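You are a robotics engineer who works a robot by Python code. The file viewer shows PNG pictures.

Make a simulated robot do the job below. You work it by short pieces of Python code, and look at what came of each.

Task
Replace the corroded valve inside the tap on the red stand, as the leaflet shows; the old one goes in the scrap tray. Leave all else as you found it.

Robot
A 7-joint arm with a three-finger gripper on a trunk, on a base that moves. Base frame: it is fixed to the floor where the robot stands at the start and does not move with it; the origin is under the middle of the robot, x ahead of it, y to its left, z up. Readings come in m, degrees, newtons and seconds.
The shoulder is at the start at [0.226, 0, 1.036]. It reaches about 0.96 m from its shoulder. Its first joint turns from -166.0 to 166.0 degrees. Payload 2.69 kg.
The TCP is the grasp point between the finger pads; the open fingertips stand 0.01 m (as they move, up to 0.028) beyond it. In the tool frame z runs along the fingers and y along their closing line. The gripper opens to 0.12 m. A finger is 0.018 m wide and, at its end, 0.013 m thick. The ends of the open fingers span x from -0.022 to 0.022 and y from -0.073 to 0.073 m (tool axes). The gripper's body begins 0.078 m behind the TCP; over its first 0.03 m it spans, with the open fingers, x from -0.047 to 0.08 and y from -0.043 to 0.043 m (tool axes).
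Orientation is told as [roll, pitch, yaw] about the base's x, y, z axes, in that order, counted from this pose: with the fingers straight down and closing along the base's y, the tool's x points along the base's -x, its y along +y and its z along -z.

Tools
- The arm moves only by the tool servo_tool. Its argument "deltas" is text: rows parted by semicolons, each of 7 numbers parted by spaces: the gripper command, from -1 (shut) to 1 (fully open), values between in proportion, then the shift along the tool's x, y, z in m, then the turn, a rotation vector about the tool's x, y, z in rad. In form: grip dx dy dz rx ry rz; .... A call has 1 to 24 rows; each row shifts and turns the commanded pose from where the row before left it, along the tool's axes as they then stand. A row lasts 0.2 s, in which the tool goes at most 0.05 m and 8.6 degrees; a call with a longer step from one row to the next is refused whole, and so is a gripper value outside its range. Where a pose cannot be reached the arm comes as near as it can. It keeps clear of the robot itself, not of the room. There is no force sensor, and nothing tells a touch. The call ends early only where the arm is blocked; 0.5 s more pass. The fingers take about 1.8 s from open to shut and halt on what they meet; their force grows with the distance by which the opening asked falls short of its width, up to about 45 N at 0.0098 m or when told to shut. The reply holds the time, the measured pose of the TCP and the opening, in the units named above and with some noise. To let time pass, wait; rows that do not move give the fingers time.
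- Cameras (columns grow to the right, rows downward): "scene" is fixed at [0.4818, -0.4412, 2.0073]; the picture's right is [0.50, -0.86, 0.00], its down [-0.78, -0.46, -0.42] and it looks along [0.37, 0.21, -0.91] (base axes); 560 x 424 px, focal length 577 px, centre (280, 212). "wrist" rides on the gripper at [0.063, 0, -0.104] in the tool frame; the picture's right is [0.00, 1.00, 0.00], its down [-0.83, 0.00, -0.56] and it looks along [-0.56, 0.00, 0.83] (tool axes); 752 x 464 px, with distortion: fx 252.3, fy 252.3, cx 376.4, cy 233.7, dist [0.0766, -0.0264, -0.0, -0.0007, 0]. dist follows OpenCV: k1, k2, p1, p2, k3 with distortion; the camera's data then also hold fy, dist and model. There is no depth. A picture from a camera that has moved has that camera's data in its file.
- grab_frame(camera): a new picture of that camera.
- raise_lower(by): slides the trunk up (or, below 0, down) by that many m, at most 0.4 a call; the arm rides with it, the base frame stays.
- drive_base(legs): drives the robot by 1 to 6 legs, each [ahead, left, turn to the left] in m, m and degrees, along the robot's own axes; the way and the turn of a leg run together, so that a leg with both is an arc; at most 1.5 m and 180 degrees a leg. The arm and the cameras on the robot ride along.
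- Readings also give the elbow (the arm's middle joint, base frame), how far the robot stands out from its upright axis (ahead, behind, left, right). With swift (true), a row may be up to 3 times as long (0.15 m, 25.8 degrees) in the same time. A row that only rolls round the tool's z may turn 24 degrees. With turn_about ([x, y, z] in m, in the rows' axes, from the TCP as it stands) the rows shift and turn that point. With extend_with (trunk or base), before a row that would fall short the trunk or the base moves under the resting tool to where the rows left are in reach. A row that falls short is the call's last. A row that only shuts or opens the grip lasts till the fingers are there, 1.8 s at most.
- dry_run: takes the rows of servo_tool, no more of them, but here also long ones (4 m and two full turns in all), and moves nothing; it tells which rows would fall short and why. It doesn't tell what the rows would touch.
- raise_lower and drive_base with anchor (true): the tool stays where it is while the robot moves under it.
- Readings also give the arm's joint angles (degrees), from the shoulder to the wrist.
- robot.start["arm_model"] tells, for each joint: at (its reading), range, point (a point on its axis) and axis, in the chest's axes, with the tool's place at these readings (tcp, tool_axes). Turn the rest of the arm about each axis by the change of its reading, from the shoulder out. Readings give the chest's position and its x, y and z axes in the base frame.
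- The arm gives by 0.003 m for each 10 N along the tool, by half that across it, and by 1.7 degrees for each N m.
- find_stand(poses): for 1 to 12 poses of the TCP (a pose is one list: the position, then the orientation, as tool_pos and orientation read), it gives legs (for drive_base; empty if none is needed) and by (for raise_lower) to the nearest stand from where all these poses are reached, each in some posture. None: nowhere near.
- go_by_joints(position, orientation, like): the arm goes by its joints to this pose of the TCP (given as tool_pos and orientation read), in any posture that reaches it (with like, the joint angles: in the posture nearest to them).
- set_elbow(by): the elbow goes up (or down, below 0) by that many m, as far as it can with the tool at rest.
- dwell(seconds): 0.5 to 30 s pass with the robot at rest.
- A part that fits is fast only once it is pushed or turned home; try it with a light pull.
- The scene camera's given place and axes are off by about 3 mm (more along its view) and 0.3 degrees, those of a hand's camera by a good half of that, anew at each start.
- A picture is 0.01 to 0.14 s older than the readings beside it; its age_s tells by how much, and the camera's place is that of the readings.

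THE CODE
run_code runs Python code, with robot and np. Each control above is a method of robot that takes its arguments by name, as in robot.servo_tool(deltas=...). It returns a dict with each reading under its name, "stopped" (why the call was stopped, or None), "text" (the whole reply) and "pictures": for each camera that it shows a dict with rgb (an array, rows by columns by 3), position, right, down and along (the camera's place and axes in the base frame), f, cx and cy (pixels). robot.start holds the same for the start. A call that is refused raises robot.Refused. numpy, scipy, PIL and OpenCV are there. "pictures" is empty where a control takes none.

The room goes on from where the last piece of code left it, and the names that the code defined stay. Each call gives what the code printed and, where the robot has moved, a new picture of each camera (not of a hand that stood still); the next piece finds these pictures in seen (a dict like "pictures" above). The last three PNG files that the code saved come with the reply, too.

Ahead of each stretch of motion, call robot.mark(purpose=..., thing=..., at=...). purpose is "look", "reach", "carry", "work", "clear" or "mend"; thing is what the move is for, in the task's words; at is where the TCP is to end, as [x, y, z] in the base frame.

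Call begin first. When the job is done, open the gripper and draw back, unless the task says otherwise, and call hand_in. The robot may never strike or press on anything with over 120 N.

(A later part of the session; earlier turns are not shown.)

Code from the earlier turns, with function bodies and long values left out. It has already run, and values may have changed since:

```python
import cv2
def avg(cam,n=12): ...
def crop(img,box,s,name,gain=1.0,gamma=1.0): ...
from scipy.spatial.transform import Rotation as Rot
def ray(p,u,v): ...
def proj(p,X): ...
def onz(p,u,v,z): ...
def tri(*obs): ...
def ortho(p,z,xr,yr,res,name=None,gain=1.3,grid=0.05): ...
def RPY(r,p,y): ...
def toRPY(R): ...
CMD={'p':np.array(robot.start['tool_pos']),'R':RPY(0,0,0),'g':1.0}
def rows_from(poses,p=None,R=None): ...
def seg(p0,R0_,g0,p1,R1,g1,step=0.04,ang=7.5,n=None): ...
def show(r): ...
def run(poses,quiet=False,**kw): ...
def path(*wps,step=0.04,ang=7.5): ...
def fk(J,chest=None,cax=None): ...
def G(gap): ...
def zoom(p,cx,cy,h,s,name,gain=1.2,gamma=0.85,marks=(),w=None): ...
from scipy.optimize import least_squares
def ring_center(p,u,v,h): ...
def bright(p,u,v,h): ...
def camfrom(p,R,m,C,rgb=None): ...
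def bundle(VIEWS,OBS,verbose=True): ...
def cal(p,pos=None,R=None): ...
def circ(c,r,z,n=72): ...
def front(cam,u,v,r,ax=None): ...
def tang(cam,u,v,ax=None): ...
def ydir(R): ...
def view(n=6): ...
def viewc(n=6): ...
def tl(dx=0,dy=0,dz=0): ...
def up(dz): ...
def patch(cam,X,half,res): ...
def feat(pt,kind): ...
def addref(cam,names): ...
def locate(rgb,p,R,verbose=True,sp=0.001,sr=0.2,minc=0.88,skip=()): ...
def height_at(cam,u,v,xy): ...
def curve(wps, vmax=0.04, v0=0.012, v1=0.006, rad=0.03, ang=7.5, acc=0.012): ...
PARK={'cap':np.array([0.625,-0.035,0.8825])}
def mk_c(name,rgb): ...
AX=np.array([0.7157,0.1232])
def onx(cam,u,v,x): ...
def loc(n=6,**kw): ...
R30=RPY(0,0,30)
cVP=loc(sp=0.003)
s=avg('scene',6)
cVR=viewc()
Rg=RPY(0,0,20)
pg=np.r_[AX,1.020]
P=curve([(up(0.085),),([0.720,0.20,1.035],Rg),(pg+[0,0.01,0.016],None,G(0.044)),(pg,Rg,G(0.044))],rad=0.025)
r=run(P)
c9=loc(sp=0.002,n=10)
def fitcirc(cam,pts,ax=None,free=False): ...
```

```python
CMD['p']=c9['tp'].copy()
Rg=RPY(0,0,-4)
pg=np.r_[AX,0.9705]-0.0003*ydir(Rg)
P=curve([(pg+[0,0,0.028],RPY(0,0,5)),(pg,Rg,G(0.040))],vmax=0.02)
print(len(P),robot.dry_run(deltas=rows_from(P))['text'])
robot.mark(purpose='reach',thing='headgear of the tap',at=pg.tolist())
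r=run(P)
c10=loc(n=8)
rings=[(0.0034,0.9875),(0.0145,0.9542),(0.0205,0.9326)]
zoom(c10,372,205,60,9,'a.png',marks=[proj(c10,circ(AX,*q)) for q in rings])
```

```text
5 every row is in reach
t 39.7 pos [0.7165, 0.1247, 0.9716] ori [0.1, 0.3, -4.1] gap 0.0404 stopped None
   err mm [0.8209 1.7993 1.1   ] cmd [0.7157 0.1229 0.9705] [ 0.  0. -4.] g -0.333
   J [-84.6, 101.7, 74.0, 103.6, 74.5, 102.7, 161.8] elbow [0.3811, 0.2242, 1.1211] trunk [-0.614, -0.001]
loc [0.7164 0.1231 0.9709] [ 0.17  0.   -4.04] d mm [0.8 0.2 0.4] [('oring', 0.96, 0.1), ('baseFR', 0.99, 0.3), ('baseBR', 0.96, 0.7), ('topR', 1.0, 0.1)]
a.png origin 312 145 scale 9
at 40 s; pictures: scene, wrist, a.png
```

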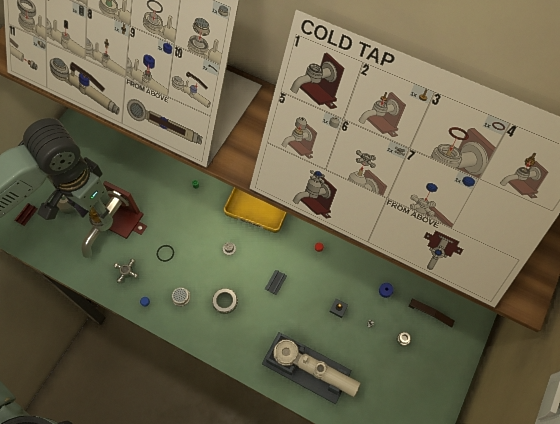

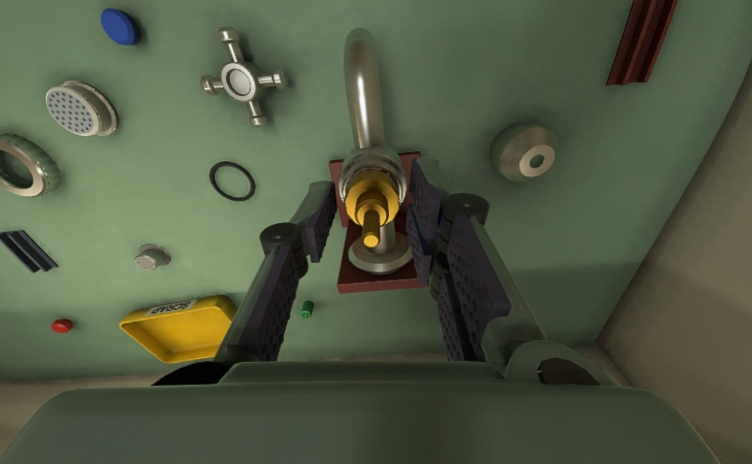

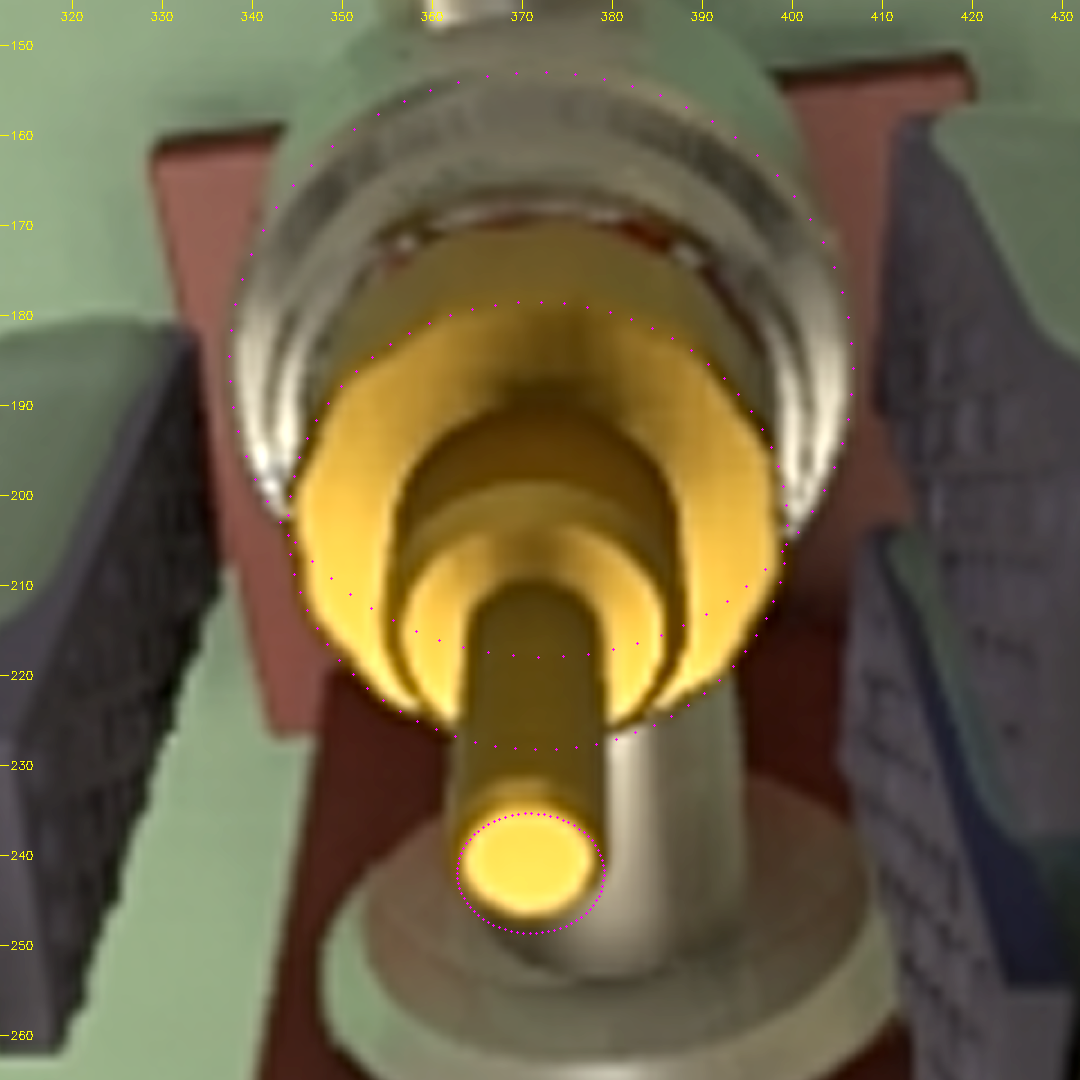

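```python
q=CMD['p']+np.array([-0.0008,-0.0004,-0.0002])
robot.mark(purpose='reach',thing='headgear of the tap',at=q.tolist())
r=run(path((q,None,G(0.034),{'n':1}),(None,None,G(0.016),{'n':1})))
cA4=loc(n=8); GG=dict(cmd=CMD['p'].copy(),act=cA4['tp'].copy(),R=CMD['R'].copy(),img=cA4)
YAW={'v':-4.0}
def turn(d,dz=0.0,step=18,g=None):
    n=int(np.ceil(abs(d)/step)); p0=CMD['p'].copy(); R0_=CMD['R'].copy(); g0=CMD['g']; g=g0 if g is None else g
    return [(p0+np.array([0,0,dz*k/n]),R0_@Rot.from_rotvec([0,0,-np.radians(d)*k/n]).as_matrix(),g) for k in range(1,n+1)]
robot.mark(purpose='work',thing='headgear of the tap (unscrew)',at=up(0.001).tolist())
try:
    r=run(turn(90,0.001,step=15))
except robot.Refused as e:
    print('refused',e)
cB4=loc(n=8,sp=0.002,sr=1.0)
zoom(cA4,372,205,50,8,'a.png'); zoom(cB4,372,205,50,8,'b.png')
```

```text
t 41.1 pos [0.7168, 0.1241, 0.9707] ori [0.1, 0.4, -4.2] gap 0.0287 stopped None
   err mm [1.9209 1.5993 0.4   ] cmd [0.7149 0.1225 0.9703] [ 0.  0. -4.] g -0.733
   J [-84.7, 101.7, 74.0, 103.9, 74.4, 102.7, 161.6] elbow [0.3816, 0.2252, 1.1212] trunk [-0.614, -0.001]
loc [0.7157 0.1228 0.9707] [ 0.15 -0.05 -4.02] d mm [0.9 0.3 0.4] [('oring', 0.96, 0.1), ('baseFR', 0.99, 0.2), ('baseBR', 0.91, 0.8), ('topR', 1.0, 0.1)]
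t 42.8 pos [0.7172, 0.1233, 0.9715] ori [0.1, -0.1, 86.3] gap 0.0287 stopped None
   err mm [2.3209 0.7993 0.2   ] cmd [0.7149 0.1225 0.9713] [ 0.  0. 86.] g -0.733
   J [-86.9, 111.3, 80.7, 103.7, 67.1, 93.6, 74.7] elbow [0.367, 0.2097, 1.1734] trunk [-0.614, -0.001]
loc [0.7167 0.1243 0.9709] [ 0.2   0.37 86.33] d mm [ 1.9  1.8 -0.4] [('ear', 1.0, 0.6), ('baseFR', 1.0, 0.1), ('baseBR', 0.99, 0.4), ('topR', 0.97, 0.2), ('topL', 0.99, 0.3)]
a.png origin 322 155 scale 8
b.png origin 322 155 scale 8
at 43 s; pictures: scene, wrist, a.png, b.png
```

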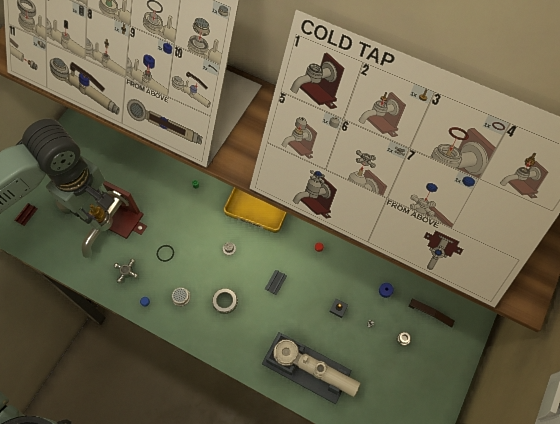

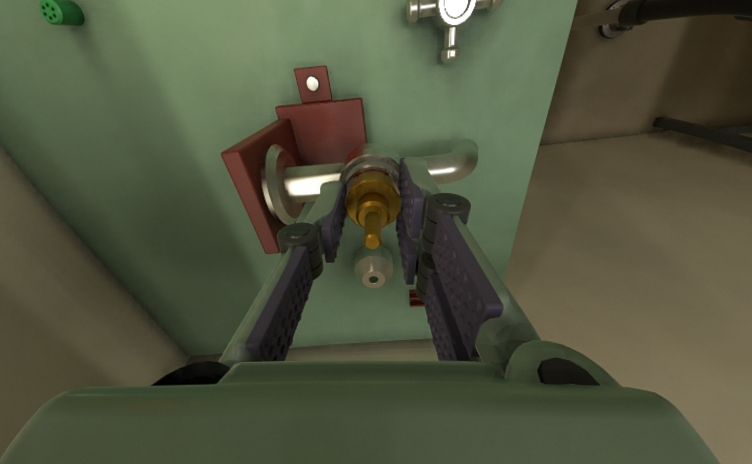

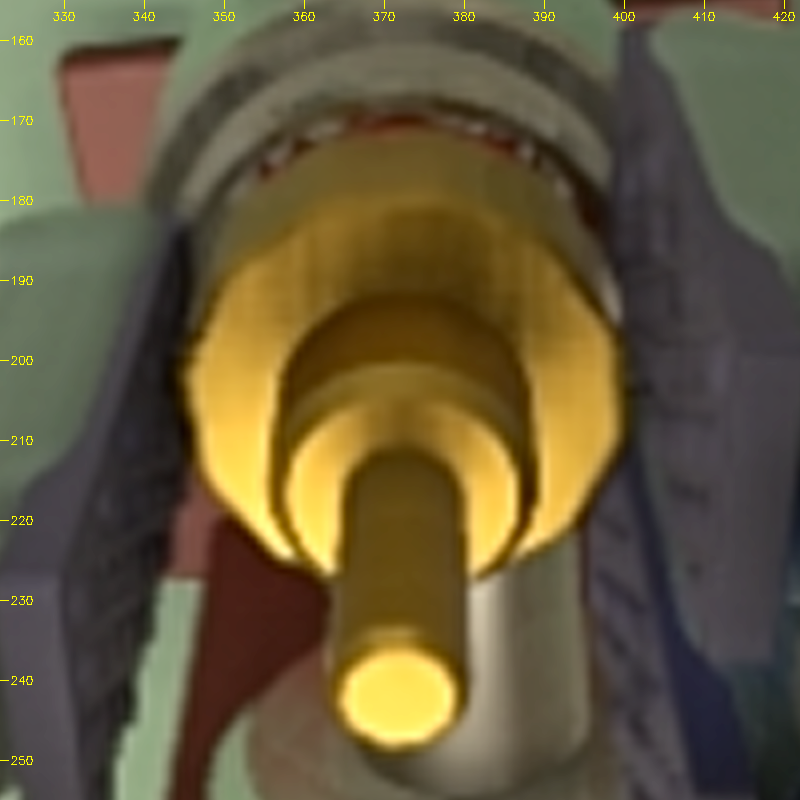

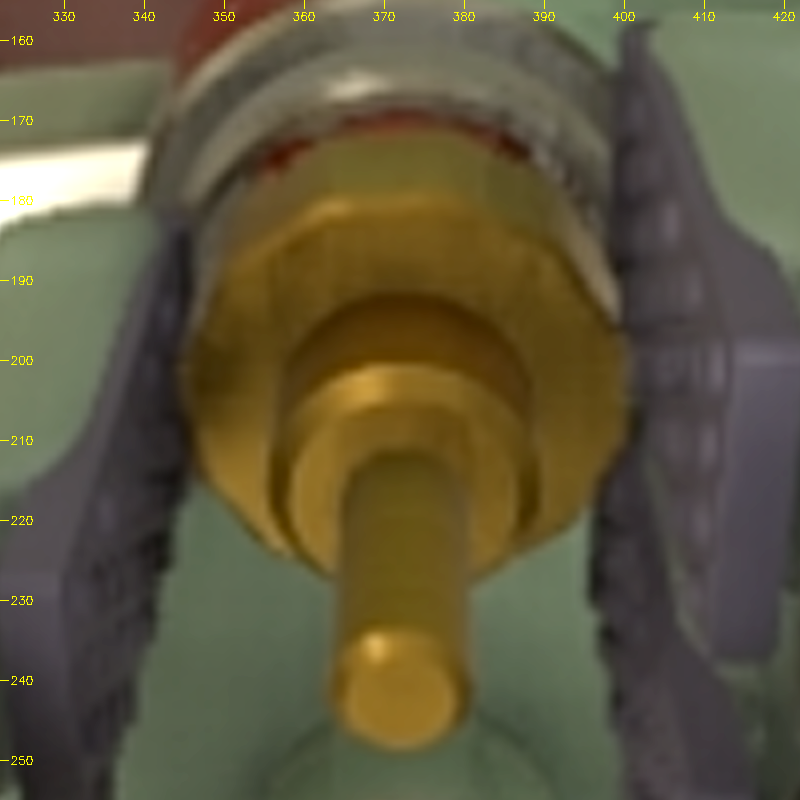

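```python
robot.mark(purpose='work',thing='headgear of the tap (unscrew)',at=up(0.003).tolist())
r=run(turn(110,0.003,step=18))
cC4=loc(n=8,sp=0.002,sr=1.0)
zoom(cC4,372,205,50,8,'b.png')
```

```text
t 44.5 pos [0.716, 0.1243, 0.9718] ori [-0.1, -0.3, -163.8] gap 0.0287 stopped None
   err mm [ 1.1209  1.7993 -2.5   ] cmd [0.7149 0.1225 0.9743] [   0.    0. -164.] g -0.733
   J [-87.1, 112.5, 81.7, 103.6, 66.1, 92.6, -34.7] elbow [0.366, 0.2076, 1.1806] trunk [-0.614, -0.001]
loc [0.7154 0.1233 0.9714] [  -0.02   -0.18 -163.57] d mm [ 0.6  0.8 -2.9] [('oring', 0.94, 0.1), ('ear', 0.98, 0.2), ('baseFR', 0.98, 0.3), ('topR', 0.95, 0.0)]
b.png origin 322 155 scale 8
at 45 s; pictures: scene, wrist, b.png
```

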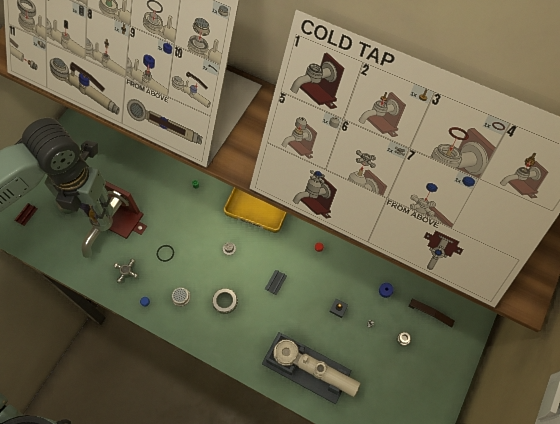

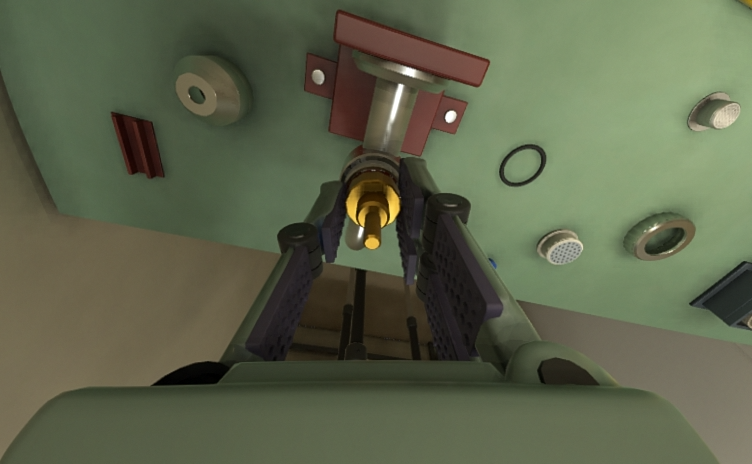

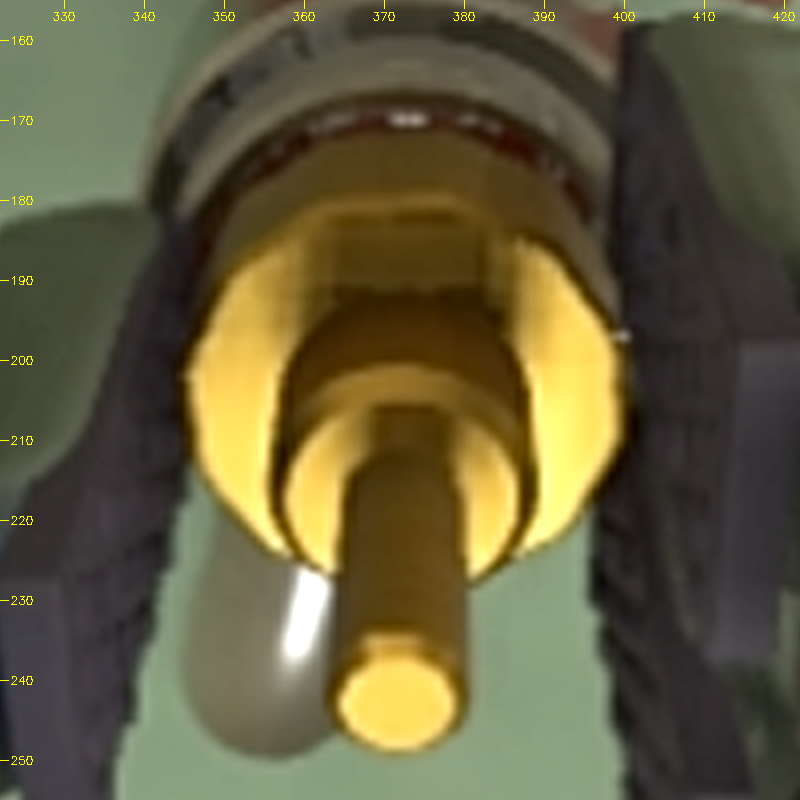

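```python
robot.mark(purpose='work',thing='headgear of the tap (unscrew)',at=up(0.0006).tolist())
P=turn(126,0.0006,step=18); print(robot.dry_run(deltas=rows_from(P))['text'])
r=run(P)
cD4=loc(n=8,sp=0.002,sr=1.0)
zoom(cD4,372,205,50,8,'b.png')
```

```text
every row is in reach
t 46.6 pos [0.7168, 0.1229, 0.9731] ori [-0.2, 0.4, -37.8] gap 0.0287 stopped None
   err mm [ 1.9209  0.3993 -1.8   ] cmd [0.7149 0.1225 0.9749] [  0.   0. -38.] g -0.733
   J [-87.0, 112.0, 81.2, 103.6, 66.5, 93.2, -161.1] elbow [0.369, 0.2081, 1.1776] trunk [-0.614, -0.001]
loc [0.7145 0.1234 0.9741] [ -0.03   0.36 -37.79] d mm [-0.4  0.9 -0.8] [('topR', 0.99, 0.0)]
b.png origin 322 155 scale 8
at 47 s; pictures: scene, wrist, b.png
```

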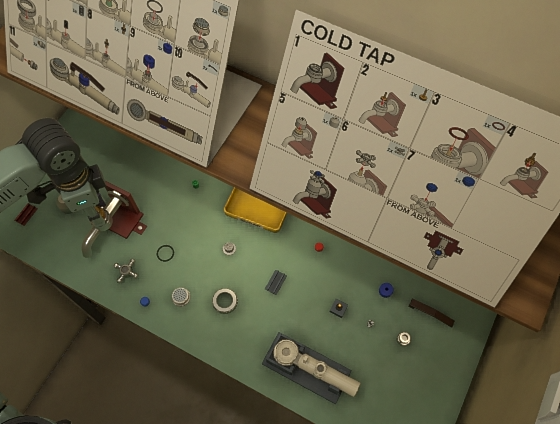

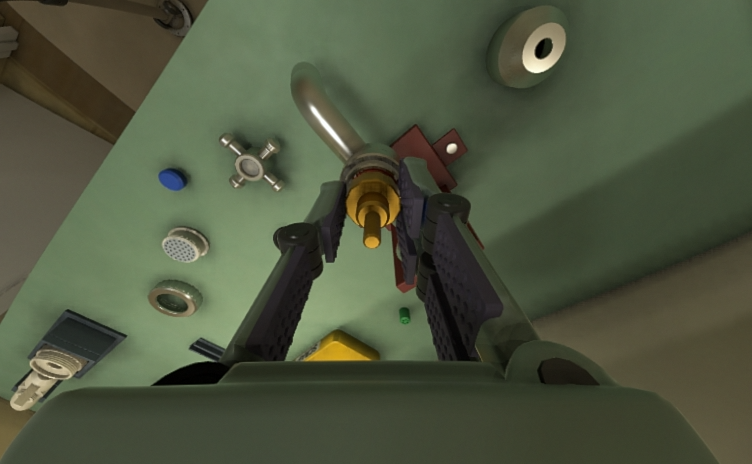

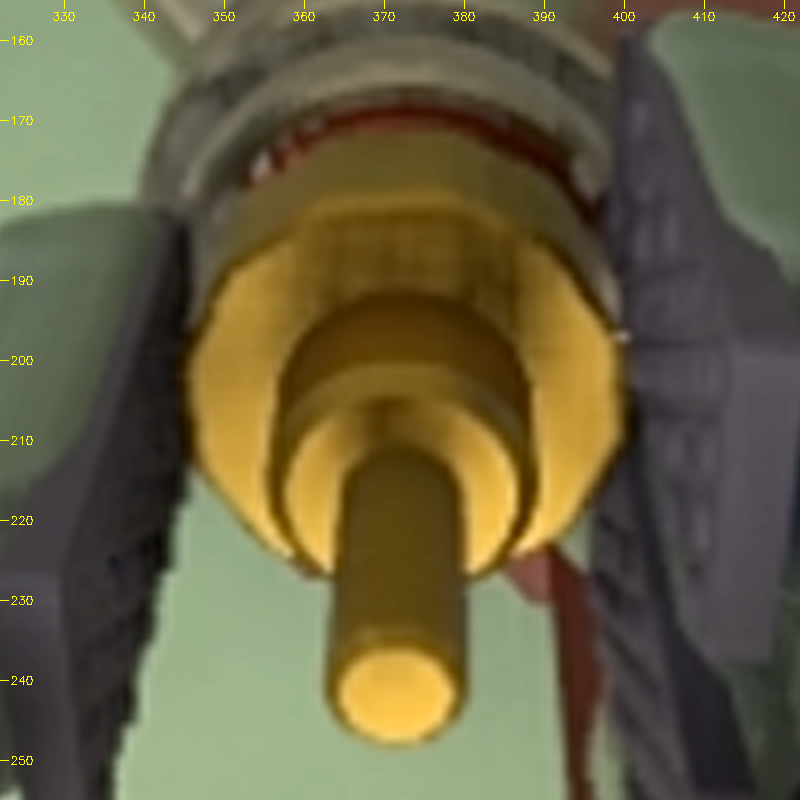

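```python
robot.mark(purpose='work',thing='headgear of the tap (try whether it is free)',at=up(0.003).tolist())
r=run(path((up(0.003),None,None,{'n':2})))
cE4=loc(n=8,sp=0.002,sr=1.0)
zoom(cE4,372,205,50,8,'b.png')
```

```text
t 47.1 pos [0.7168, 0.123, 0.9731] ori [-0.2, 0.3, -37.8] gap 0.0287 stopped None
   err mm [ 1.9209  0.4993 -4.8   ] cmd [0.7149 0.1225 0.9779] [  0.   0. -38.] g -0.733
   J [-87.2, 112.1, 81.1, 103.8, 66.4, 93.1, -161.1] elbow [0.3652, 0.2072, 1.1793] trunk [-0.614, -0.001]
loc [0.7138 0.1239 0.9758] [ -0.16   0.77 -37.75] d mm [-1.1  1.4 -2.1] [('topR', 0.99, 0.0)]
b.png origin 322 155 scale 8
at 47 s; pictures: scene, wrist, b.png
```

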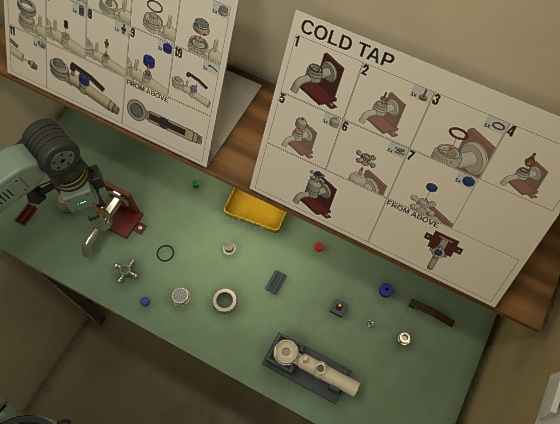

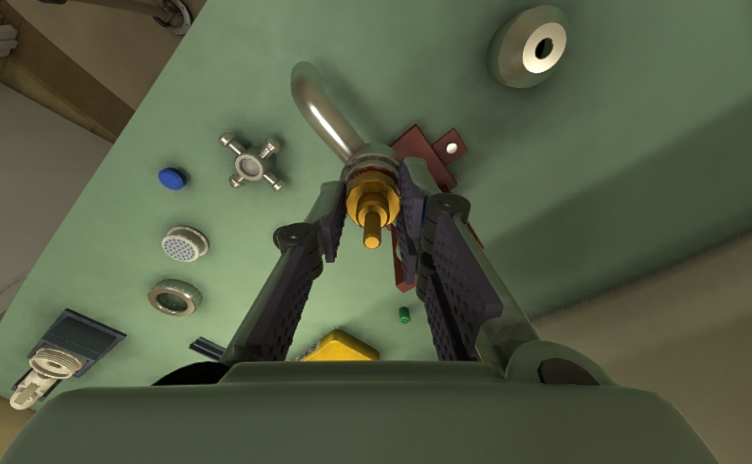

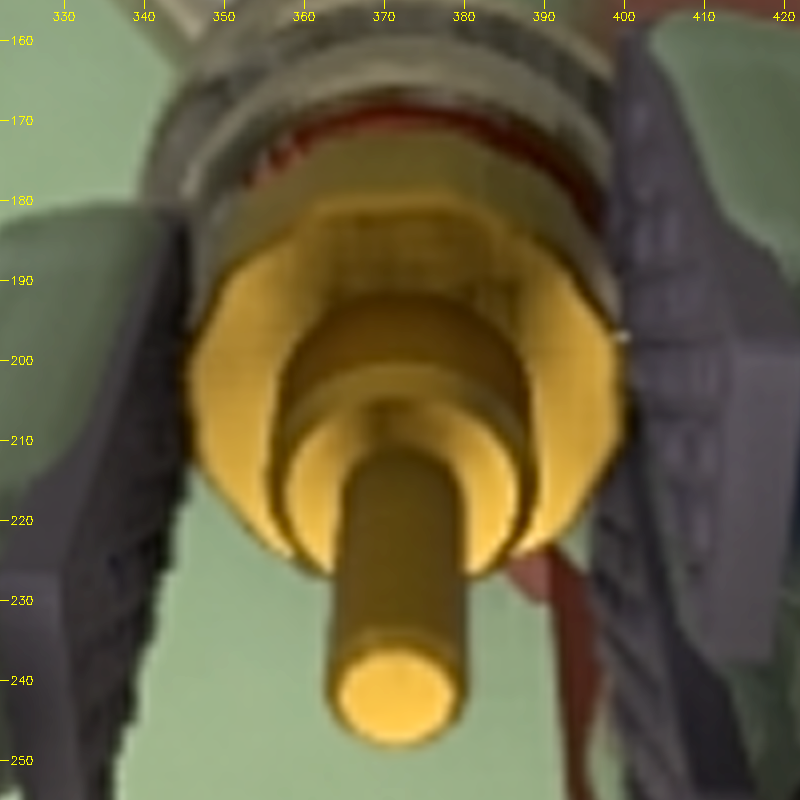

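```python
robot.mark(purpose='work',thing='headgear of the tap (unscrew, new grip)',at=up(-0.005).tolist())
P=path((up(-0.005),None,None,{'n':1}),(None,None,G(0.040),{'n':1}))
r=run(P,quiet=True)
r=run(turn(-326,0,step=23.4))
c11=loc(n=6)
zoom(c11,372,205,50,8,'a.png',marks=[proj(c11,circ(AX,0.0034,0.9875+0.002))])
```

```text
t 51.1 pos [0.7167, 0.1226, 0.9748] ori [-0.2, -0.1, -4.6] gap 0.0403 stopped None
   err mm [1.8209 0.0993 1.9   ] cmd [0.7149 0.1225 0.9729] [ 0.  0. -4.] g -0.333
   J [-85.0, 103.5, 74.7, 103.5, 72.9, 101.3, 162.7] elbow [0.3784, 0.2228, 1.1317] trunk [-0.614, -0.001]
loc [0.717  0.122  0.9743] [ 0.11 -0.17 -4.29] d mm [ 2.1 -0.5  1.4] [('oring', 0.96, 0.2), ('baseFR', 0.99, 0.4), ('baseBR', 0.97, 0.6), ('topR', 1.0, 0.2)]
a.png origin 322 155 scale 8
at 51 s; pictures: scene, wrist, a.png
```

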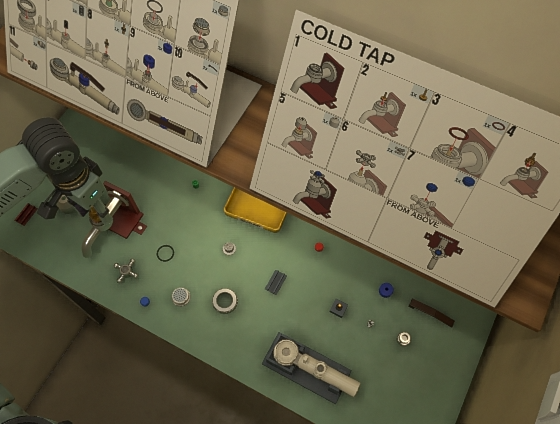

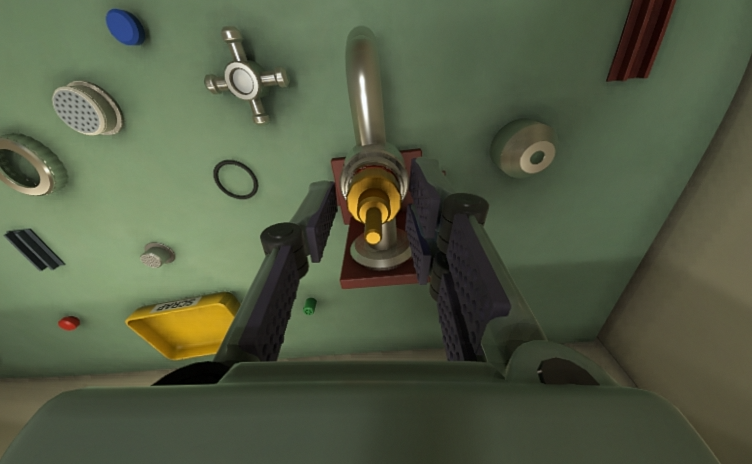

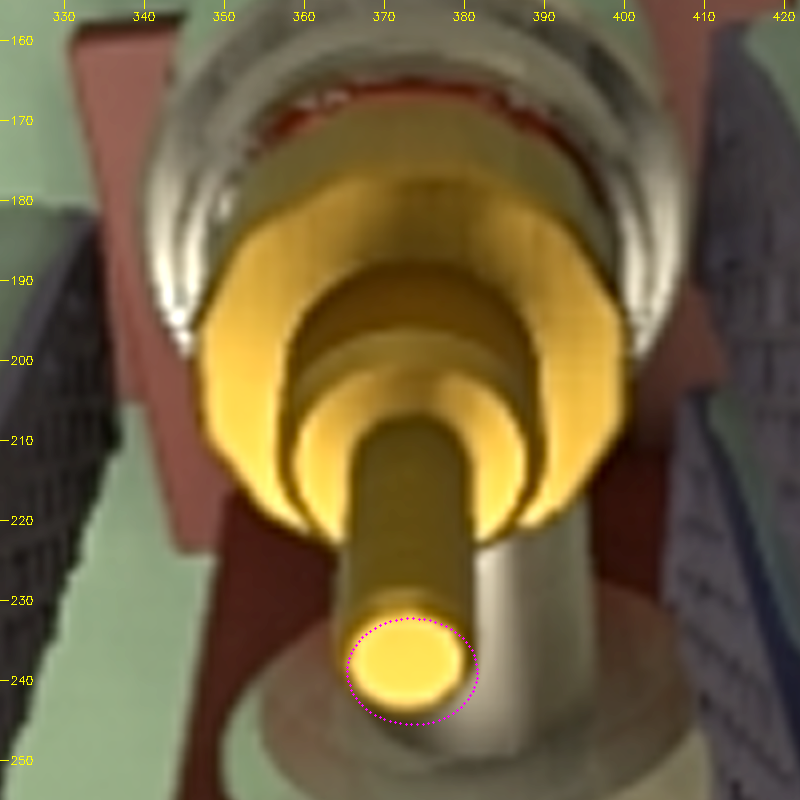

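```python
q=CMD['p']+np.array([-0.0013,0.0007,-0.0017])
robot.mark(purpose='work',thing='headgear of the tap (unscrew)',at=(q+[0,0,0.005]).tolist())
r=run(path((q,None,G(0.034),{'n':1}),(None,None,G(0.016),{'n':1})))
cA5=loc(n=6); z0=r['tool_pos'][2]; GG2=dict(cmd=CMD['p'].copy(),act=cA5['tp'].copy(),img=cA5)
tot=0
for k,(d,dz) in enumerate([(72,0.0045),(72,0.0004),(90,0.0005),(92,0.0005)]):
    r=run(turn(d,dz,step=18)); tot+=d
    c=loc(n=4,sp=0.003,sr=1.0)
    rise=r['tool_pos'][2]-z0; print(tot,'rise',rise,'cam rise',c['tp'][2]-cA5['tp'][2])
    if rise>0.0025+tot/360*0.002: break
cB5=c
zoom(cA5,372,205,50,8,'a.png'); zoom(cB5,372,205,50,8,'b.png')
```

```text
t 52.1 pos [0.7157, 0.1229, 0.9722] ori [-0.1, 0.0, -4.0] gap 0.0286 stopped None
   err mm [ 2.1209 -0.3007  1.    ] cmd [0.7136 0.1232 0.9712] [ 0.  0. -4.] g -0.733
   J [-85.3, 103.3, 74.8, 103.9, 73.1, 101.1, 162.2] elbow [0.3753, 0.2197, 1.1294] trunk [-0.614, -0.001]
loc [0.7157 0.1227 0.9717] [ 0.04 -0.2  -4.03] d mm [ 2.1 -0.5  0.5] [('oring', 0.96, 0.2), ('baseFR', 0.99, 0.2), ('baseBR', 0.91, 1.2), ('topR', 1.0, 0.2)]
t 53.3 pos [0.7167, 0.1232, 0.9728] ori [-0.2, 0.0, 67.9] gap 0.0286 stopped None
   err mm [ 3.1209 -0.0007 -2.9   ] cmd [0.7136 0.1232 0.9757] [ 0.  0. 68.] g -0.733
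   J [-87.3, 111.8, 80.9, 103.9, 66.7, 92.9, 93.2] elbow [0.3627, 0.2114, 1.1777] trunk [-0.614, -0.001]
loc [0.7165 0.1239 0.9721] [-0.1   0.24 67.77] d mm [ 2.9  0.7 -3.6] [('ear', 0.99, 0.3), ('baseFR', 0.99, 0.1), ('baseBR', 0.99, 0.3), ('topR', 0.99, 0.0), ('green', 0.89, 0.1)]
72 rise 0.0006000000000000449 cam rise 0.0003871841299566414
t 54.5 pos [0.717, 0.1235, 0.9733] ori [-0.1, -0.1, 139.9] gap 0.0286 stopped None
   err mm [ 3.4209  0.2993 -2.8   ] cmd [0.7136 0.1232 0.9761] [  0.   0. 140.] g -0.733
   J [-87.1, 111.6, 80.7, 103.7, 66.9, 93.4, 21.1] elbow [0.3633, 0.2097, 1.1735] trunk [-0.614, -0.001]
loc [0.7156 0.1229 0.9731] [ -0.48   0.11 139.99] d mm [ 2.1 -0.3 -3. ] [('baseFR', 1.0, 0.0), ('topL', 0.96, 0.0)]
144 rise 0.001100000000000101 cam rise 0.0013233939447768739
t 55.9 pos [0.7154, 0.1248, 0.9742] ori [-0.1, 0.0, -129.9] gap 0.0286 stopped None
   err mm [ 1.8209  1.5993 -2.4   ] cmd [0.7136 0.1232 0.9766] [   0.    0. -130.] g -0.733
   J [-87.1, 111.4, 80.6, 103.8, 67.0, 93.6, -69.1] elbow [0.3633, 0.2097, 1.1735] trunk [-0.614, -0.001]
loc [0.7145 0.1248 0.9753] [   0.21    0.27 -129.57] d mm [ 1.   1.6 -1.3] [('ear', 0.98, 0.0), ('topR', 0.98, 0.0)]
234 rise 0.0020000000000000018 cam rise 0.003553504808676222
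t 57.6 pos [0.7144, 0.1233, 0.9752] ori [-0.2, 0.1, -38.3] gap 0.0286 stopped None
   err mm [ 0.8209  0.0993 -1.9   ] cmd [0.7136 0.1232 0.9771] [  0.   0. -38.] g -0.733
   J [-87.4, 112.7, 81.6, 103.9, 65.9, 92.3, -160.3] elbow [0.3644, 0.2084, 1.1811] trunk [-0.614, -0.001]
loc [0.713  0.1238 0.9762] [ -0.03   0.17 -37.94] d mm [-0.6  0.6 -0.9] [('topR', 0.98, 0.0)]
326 rise 0.0030000000000000027 cam rise 0.004471486240407385
a.png origin 322 155 scale 8
b.png origin 322 155 scale 8
at 58 s; pictures: scene, wrist, a.png, b.png
```

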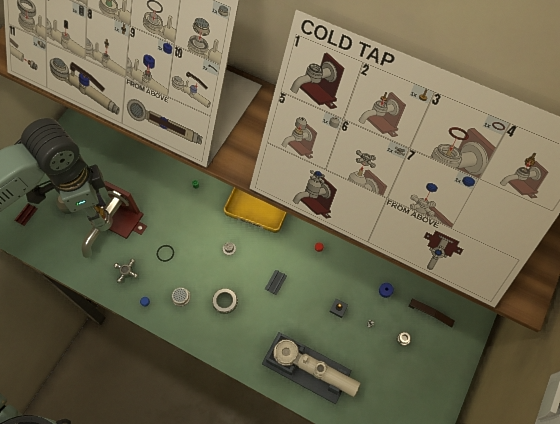

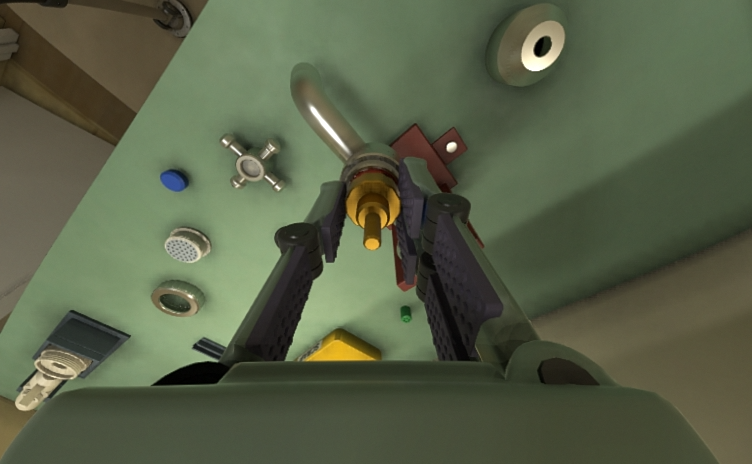

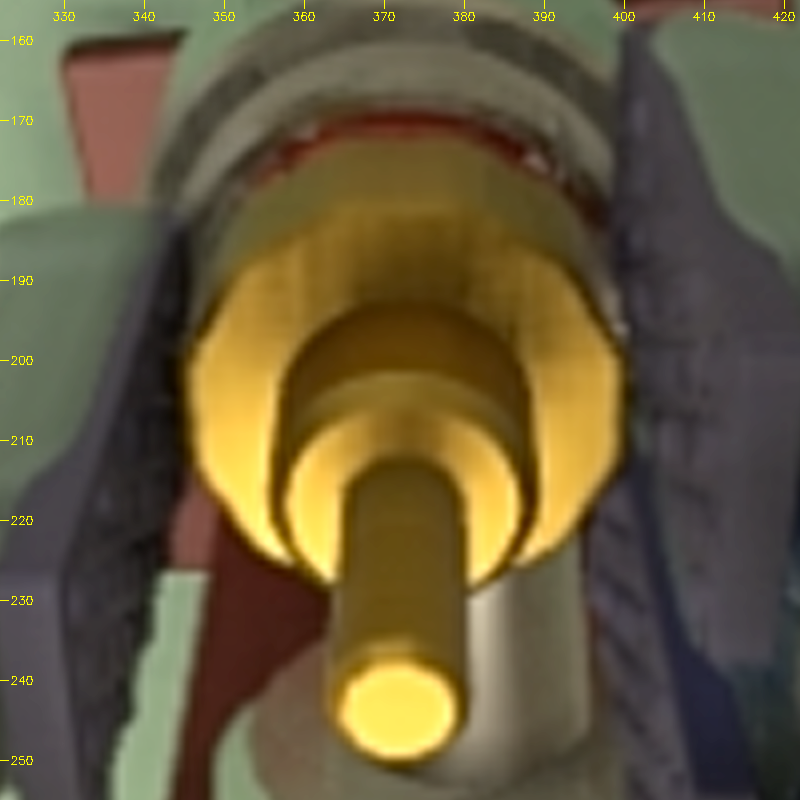

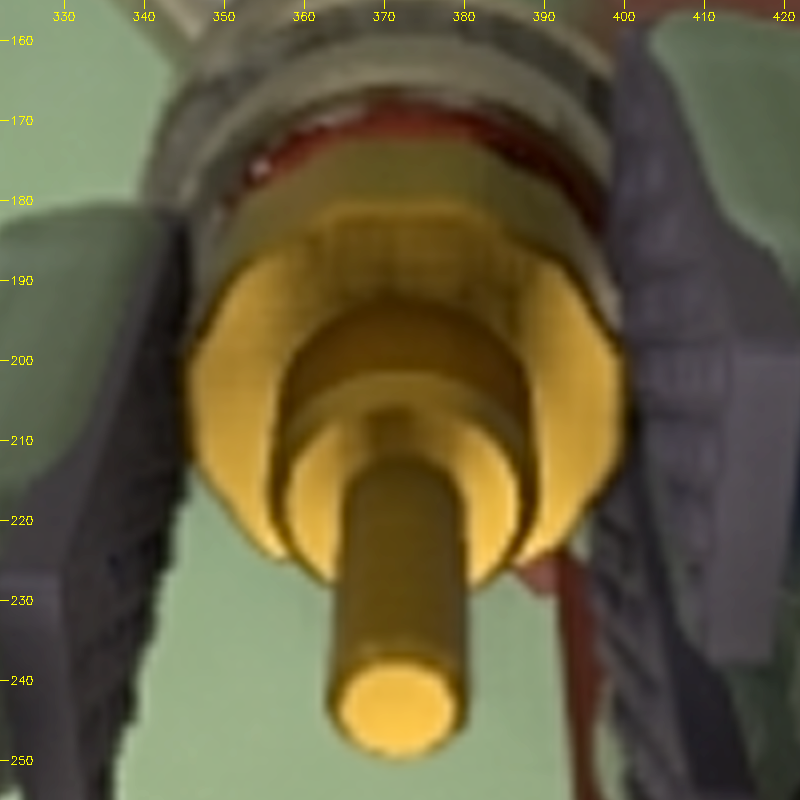

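```python
robot.mark(purpose='work',thing='headgear of the tap (unscrew, new grip)',at=up(-0.003).tolist())
P=path((up(-0.003),None,None,{'n':1}),(None,None,G(0.040),{'n':1}))
r=run(P,quiet=True)
r=run(turn(-326,0,step=23.4))
c12=loc(n=6)
def spindle_px(c):
    a=c['rgb'].astype(float)[215:265,355:390]; w=(a[...,0]>0.85*a[...,0].max())&(a[...,1]>0.8*a[...,1].max())
    n,lab,st,cen=cv2.connectedComponentsWithStats(w.astype(np.uint8)); k=1+np.argmax(cen[1:,1]+st[1:,4]*0.05); return cen[k]+[355,215]
for c in (c10,cA4,c11,cA5,c12):
    uv=spindle_px(c); print(uv,tang(c,*uv),c['tp'])
zoom(c12,372,205,50,8,'a.png',marks=[proj(c12,circ(AX,0.0034,0.9875+0.004))])
```

```text
t 61.5 pos [0.7139, 0.1242, 0.9757] ori [0.1, 0.1, -4.6] gap 0.04 stopped None
   err mm [0.3209 0.9993 1.6   ] cmd [0.7136 0.1232 0.9741] [ 0.  0. -4.] g -0.333
   J [-84.6, 100.9, 72.6, 103.8, 74.8, 104.0, 161.9] elbow [0.3806, 0.2281, 1.114] trunk [-0.614, -0.001]
loc [0.7143 0.1227 0.9749] [ 0.18 -0.03 -4.24] d mm [ 0.7 -0.5  0.8] [('oring', 0.96, 0.2), ('baseFR', 0.99, 0.5), ('baseBR', 0.96, 0.6), ('topR', 1.0, 0.2)]
[370.5315 240.6396] (0.0002, 0.9864) [0.7164 0.1231 0.9709]
[371.8545 242.1273] (0.0, 0.9864) [0.7157 0.1228 0.9707]
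[372.7431 237.5138] (0.0003, 0.9884) [0.717  0.122  0.9743]
[371.7411 243.8929] (0.0001, 0.9886) [0.7157 0.1227 0.9717]
[371.4907 244.3889] (0.0004, 0.9903) [0.7143 0.1227 0.9749]
a.png origin 322 155 scale 8
at 61 s; pictures: scene, wrist, a.png
```

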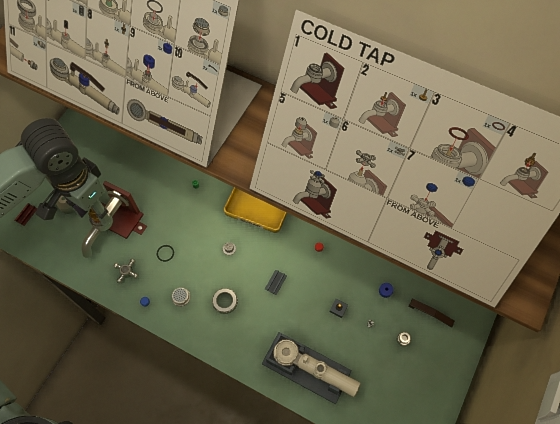

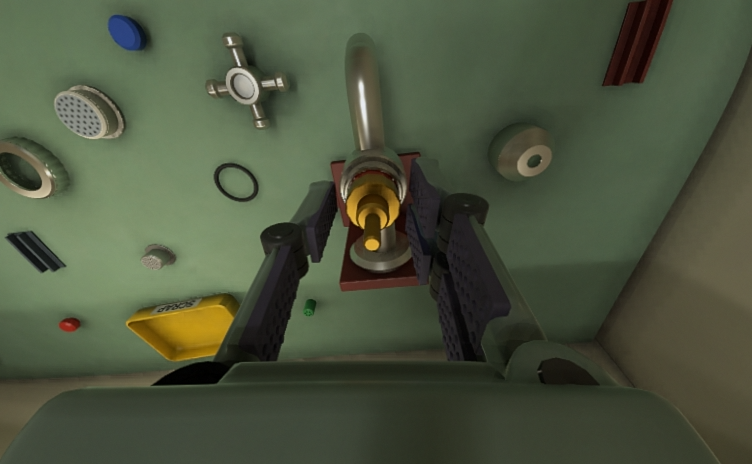

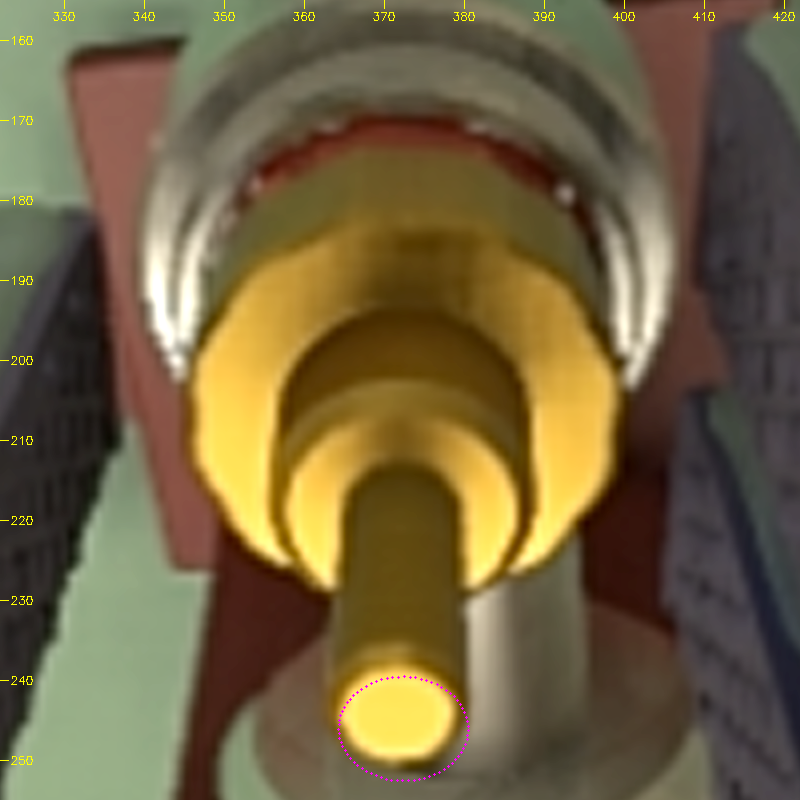

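```python
q=CMD['p']+np.array([0.0012,0.0002,-0.0004])
robot.mark(purpose='work',thing='headgear of the tap (unscrew)',at=(q+[0,0,0.005]).tolist())
r=run(path((q,None,G(0.034),{'n':1}),(None,None,G(0.016),{'n':1})))
cA6=loc(n=6); z0=r['tool_pos'][2]; GG3=dict(cmd=CMD['p'].copy(),act=cA6['tp'].copy(),img=cA6); print(spindle_px(cA6),tang(cA6,*spindle_px(cA6)))
tot=0
for k,(d,dz) in enumerate([(90,0.0055),(72,0.0005),(72,0.0005),(92,0.0006)]):
    r=run(turn(d,dz,step=18)); tot+=d
    c=loc(n=4,sp=0.003,sr=1.0)
    rise=r['tool_pos'][2]-z0; print(tot,'rise',rise,'cam rise',c['tp'][2]-cA6['tp'][2])
    if rise>0.0025+tot/360*0.0025: break
cB6=c
zoom(cB6,372,205,50,8,'b.png')
```

```text
t 62.5 pos [0.7165, 0.1243, 0.9752] ori [-0.2, 0.1, -4.5] gap 0.0292 stopped None
   err mm [1.7209 0.8993 1.5   ] cmd [0.7148 0.1234 0.9737] [ 0.  0. -4.] g -0.733
   J [-84.4, 100.9, 72.6, 103.6, 74.8, 104.0, 161.7] elbow [0.3832, 0.2261, 1.1142] trunk [-0.614, -0.001]
loc [0.7154 0.1226 0.9748] [ 0.09 -0.05 -4.15] d mm [ 0.6 -0.8  1.1] [('oring', 0.96, 0.2), ('baseFR', 0.99, 0.3), ('baseBR', 0.9, 1.7), ('topR', 1.0, 0.1)]
[371.844  242.1743] (0.0002, 0.9901)
t 64.0 pos [0.7166, 0.1219, 0.976] ori [0.2, 0.2, 85.7] gap 0.0288 stopped None
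   err mm [ 1.8209 -1.5007 -3.2   ] cmd [0.7148 0.1234 0.9792] [ 0.  0. 86.] g -0.733
   J [-86.8, 110.5, 79.5, 103.3, 67.4, 95.0, 75.1] elbow [0.3679, 0.2096, 1.1685] trunk [-0.614, -0.001]
loc [0.7166 0.1245 0.9747] [ 0.04  0.84 85.55] d mm [ 1.8  1.1 -4.5] [('ear', 0.99, 0.2), ('baseFR', 1.0, 0.2), ('baseBR', 1.0, 0.1), ('topR', 0.97, 0.0), ('topL', 0.98, 0.0)]
90 rise 0.0008000000000000229 cam rise -6.680017876270483e-05
t 65.2 pos [0.7158, 0.1242, 0.9758] ori [0.0, 0.0, 158.0] gap 0.0288 stopped None
   err mm [ 1.0209  0.7993 -3.9   ] cmd [0.7148 0.1234 0.9797] [  0.   0. 158.] g -0.733
   J [-86.8, 110.3, 79.4, 103.3, 67.6, 95.1, 2.7] elbow [0.3685, 0.2128, 1.1682] trunk [-0.614, -0.001]
loc [0.716  0.1232 0.9757] [  0.02  -0.01 158.31] d mm [ 1.2 -0.2 -4. ] [('ear', 0.98, 0.1), ('baseFR', 1.0, 0.1), ('topL', 0.95, 0.0)]
162 rise 0.0006000000000000449 cam rise 0.000979454928832335
t 66.3 pos [0.7148, 0.1255, 0.9766] ori [0.1, -0.1, -130.2] gap 0.0288 stopped None
   err mm [ 0.0209  2.0993 -3.6   ] cmd [0.7148 0.1234 0.9802] [   0.    0. -130.] g -0.733
   J [-87.2, 111.5, 80.3, 103.5, 66.7, 93.9, -68.7] elbow [0.3646, 0.2114, 1.1751] trunk [-0.614, -0.001]
loc [0.7145 0.1246 0.9784] [   0.3     0.22 -129.62] d mm [-0.3  1.2 -1.8] [('ear', 0.98, 0.0), ('topR', 0.98, 0.0)]
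234 rise 0.0014000000000000679 cam rise 0.0036837413498980176
t 67.9 pos [0.7144, 0.1242, 0.9775] ori [-0.4, 0.2, -38.2] gap 0.0288 stopped None
   err mm [-0.3791  0.7993 -3.3   ] cmd [0.7148 0.1234 0.9808] [  0.   0. -38.] g -0.733
   J [-87.3, 113.5, 81.7, 103.2, 64.9, 92.4, -159.8] elbow [0.3641, 0.2042, 1.1829] trunk [-0.614, -0.001]
loc [0.7135 0.1242 0.9791] [ -0.08   0.31 -37.96] d mm [-1.3  0.8 -1.7] [('topR', 0.95, 0.0)]
326 rise 0.0023000000000000798 cam rise 0.004371679458543332
b.png origin 322 155 scale 8
at 68 s; pictures: scene, wrist, b.png
```

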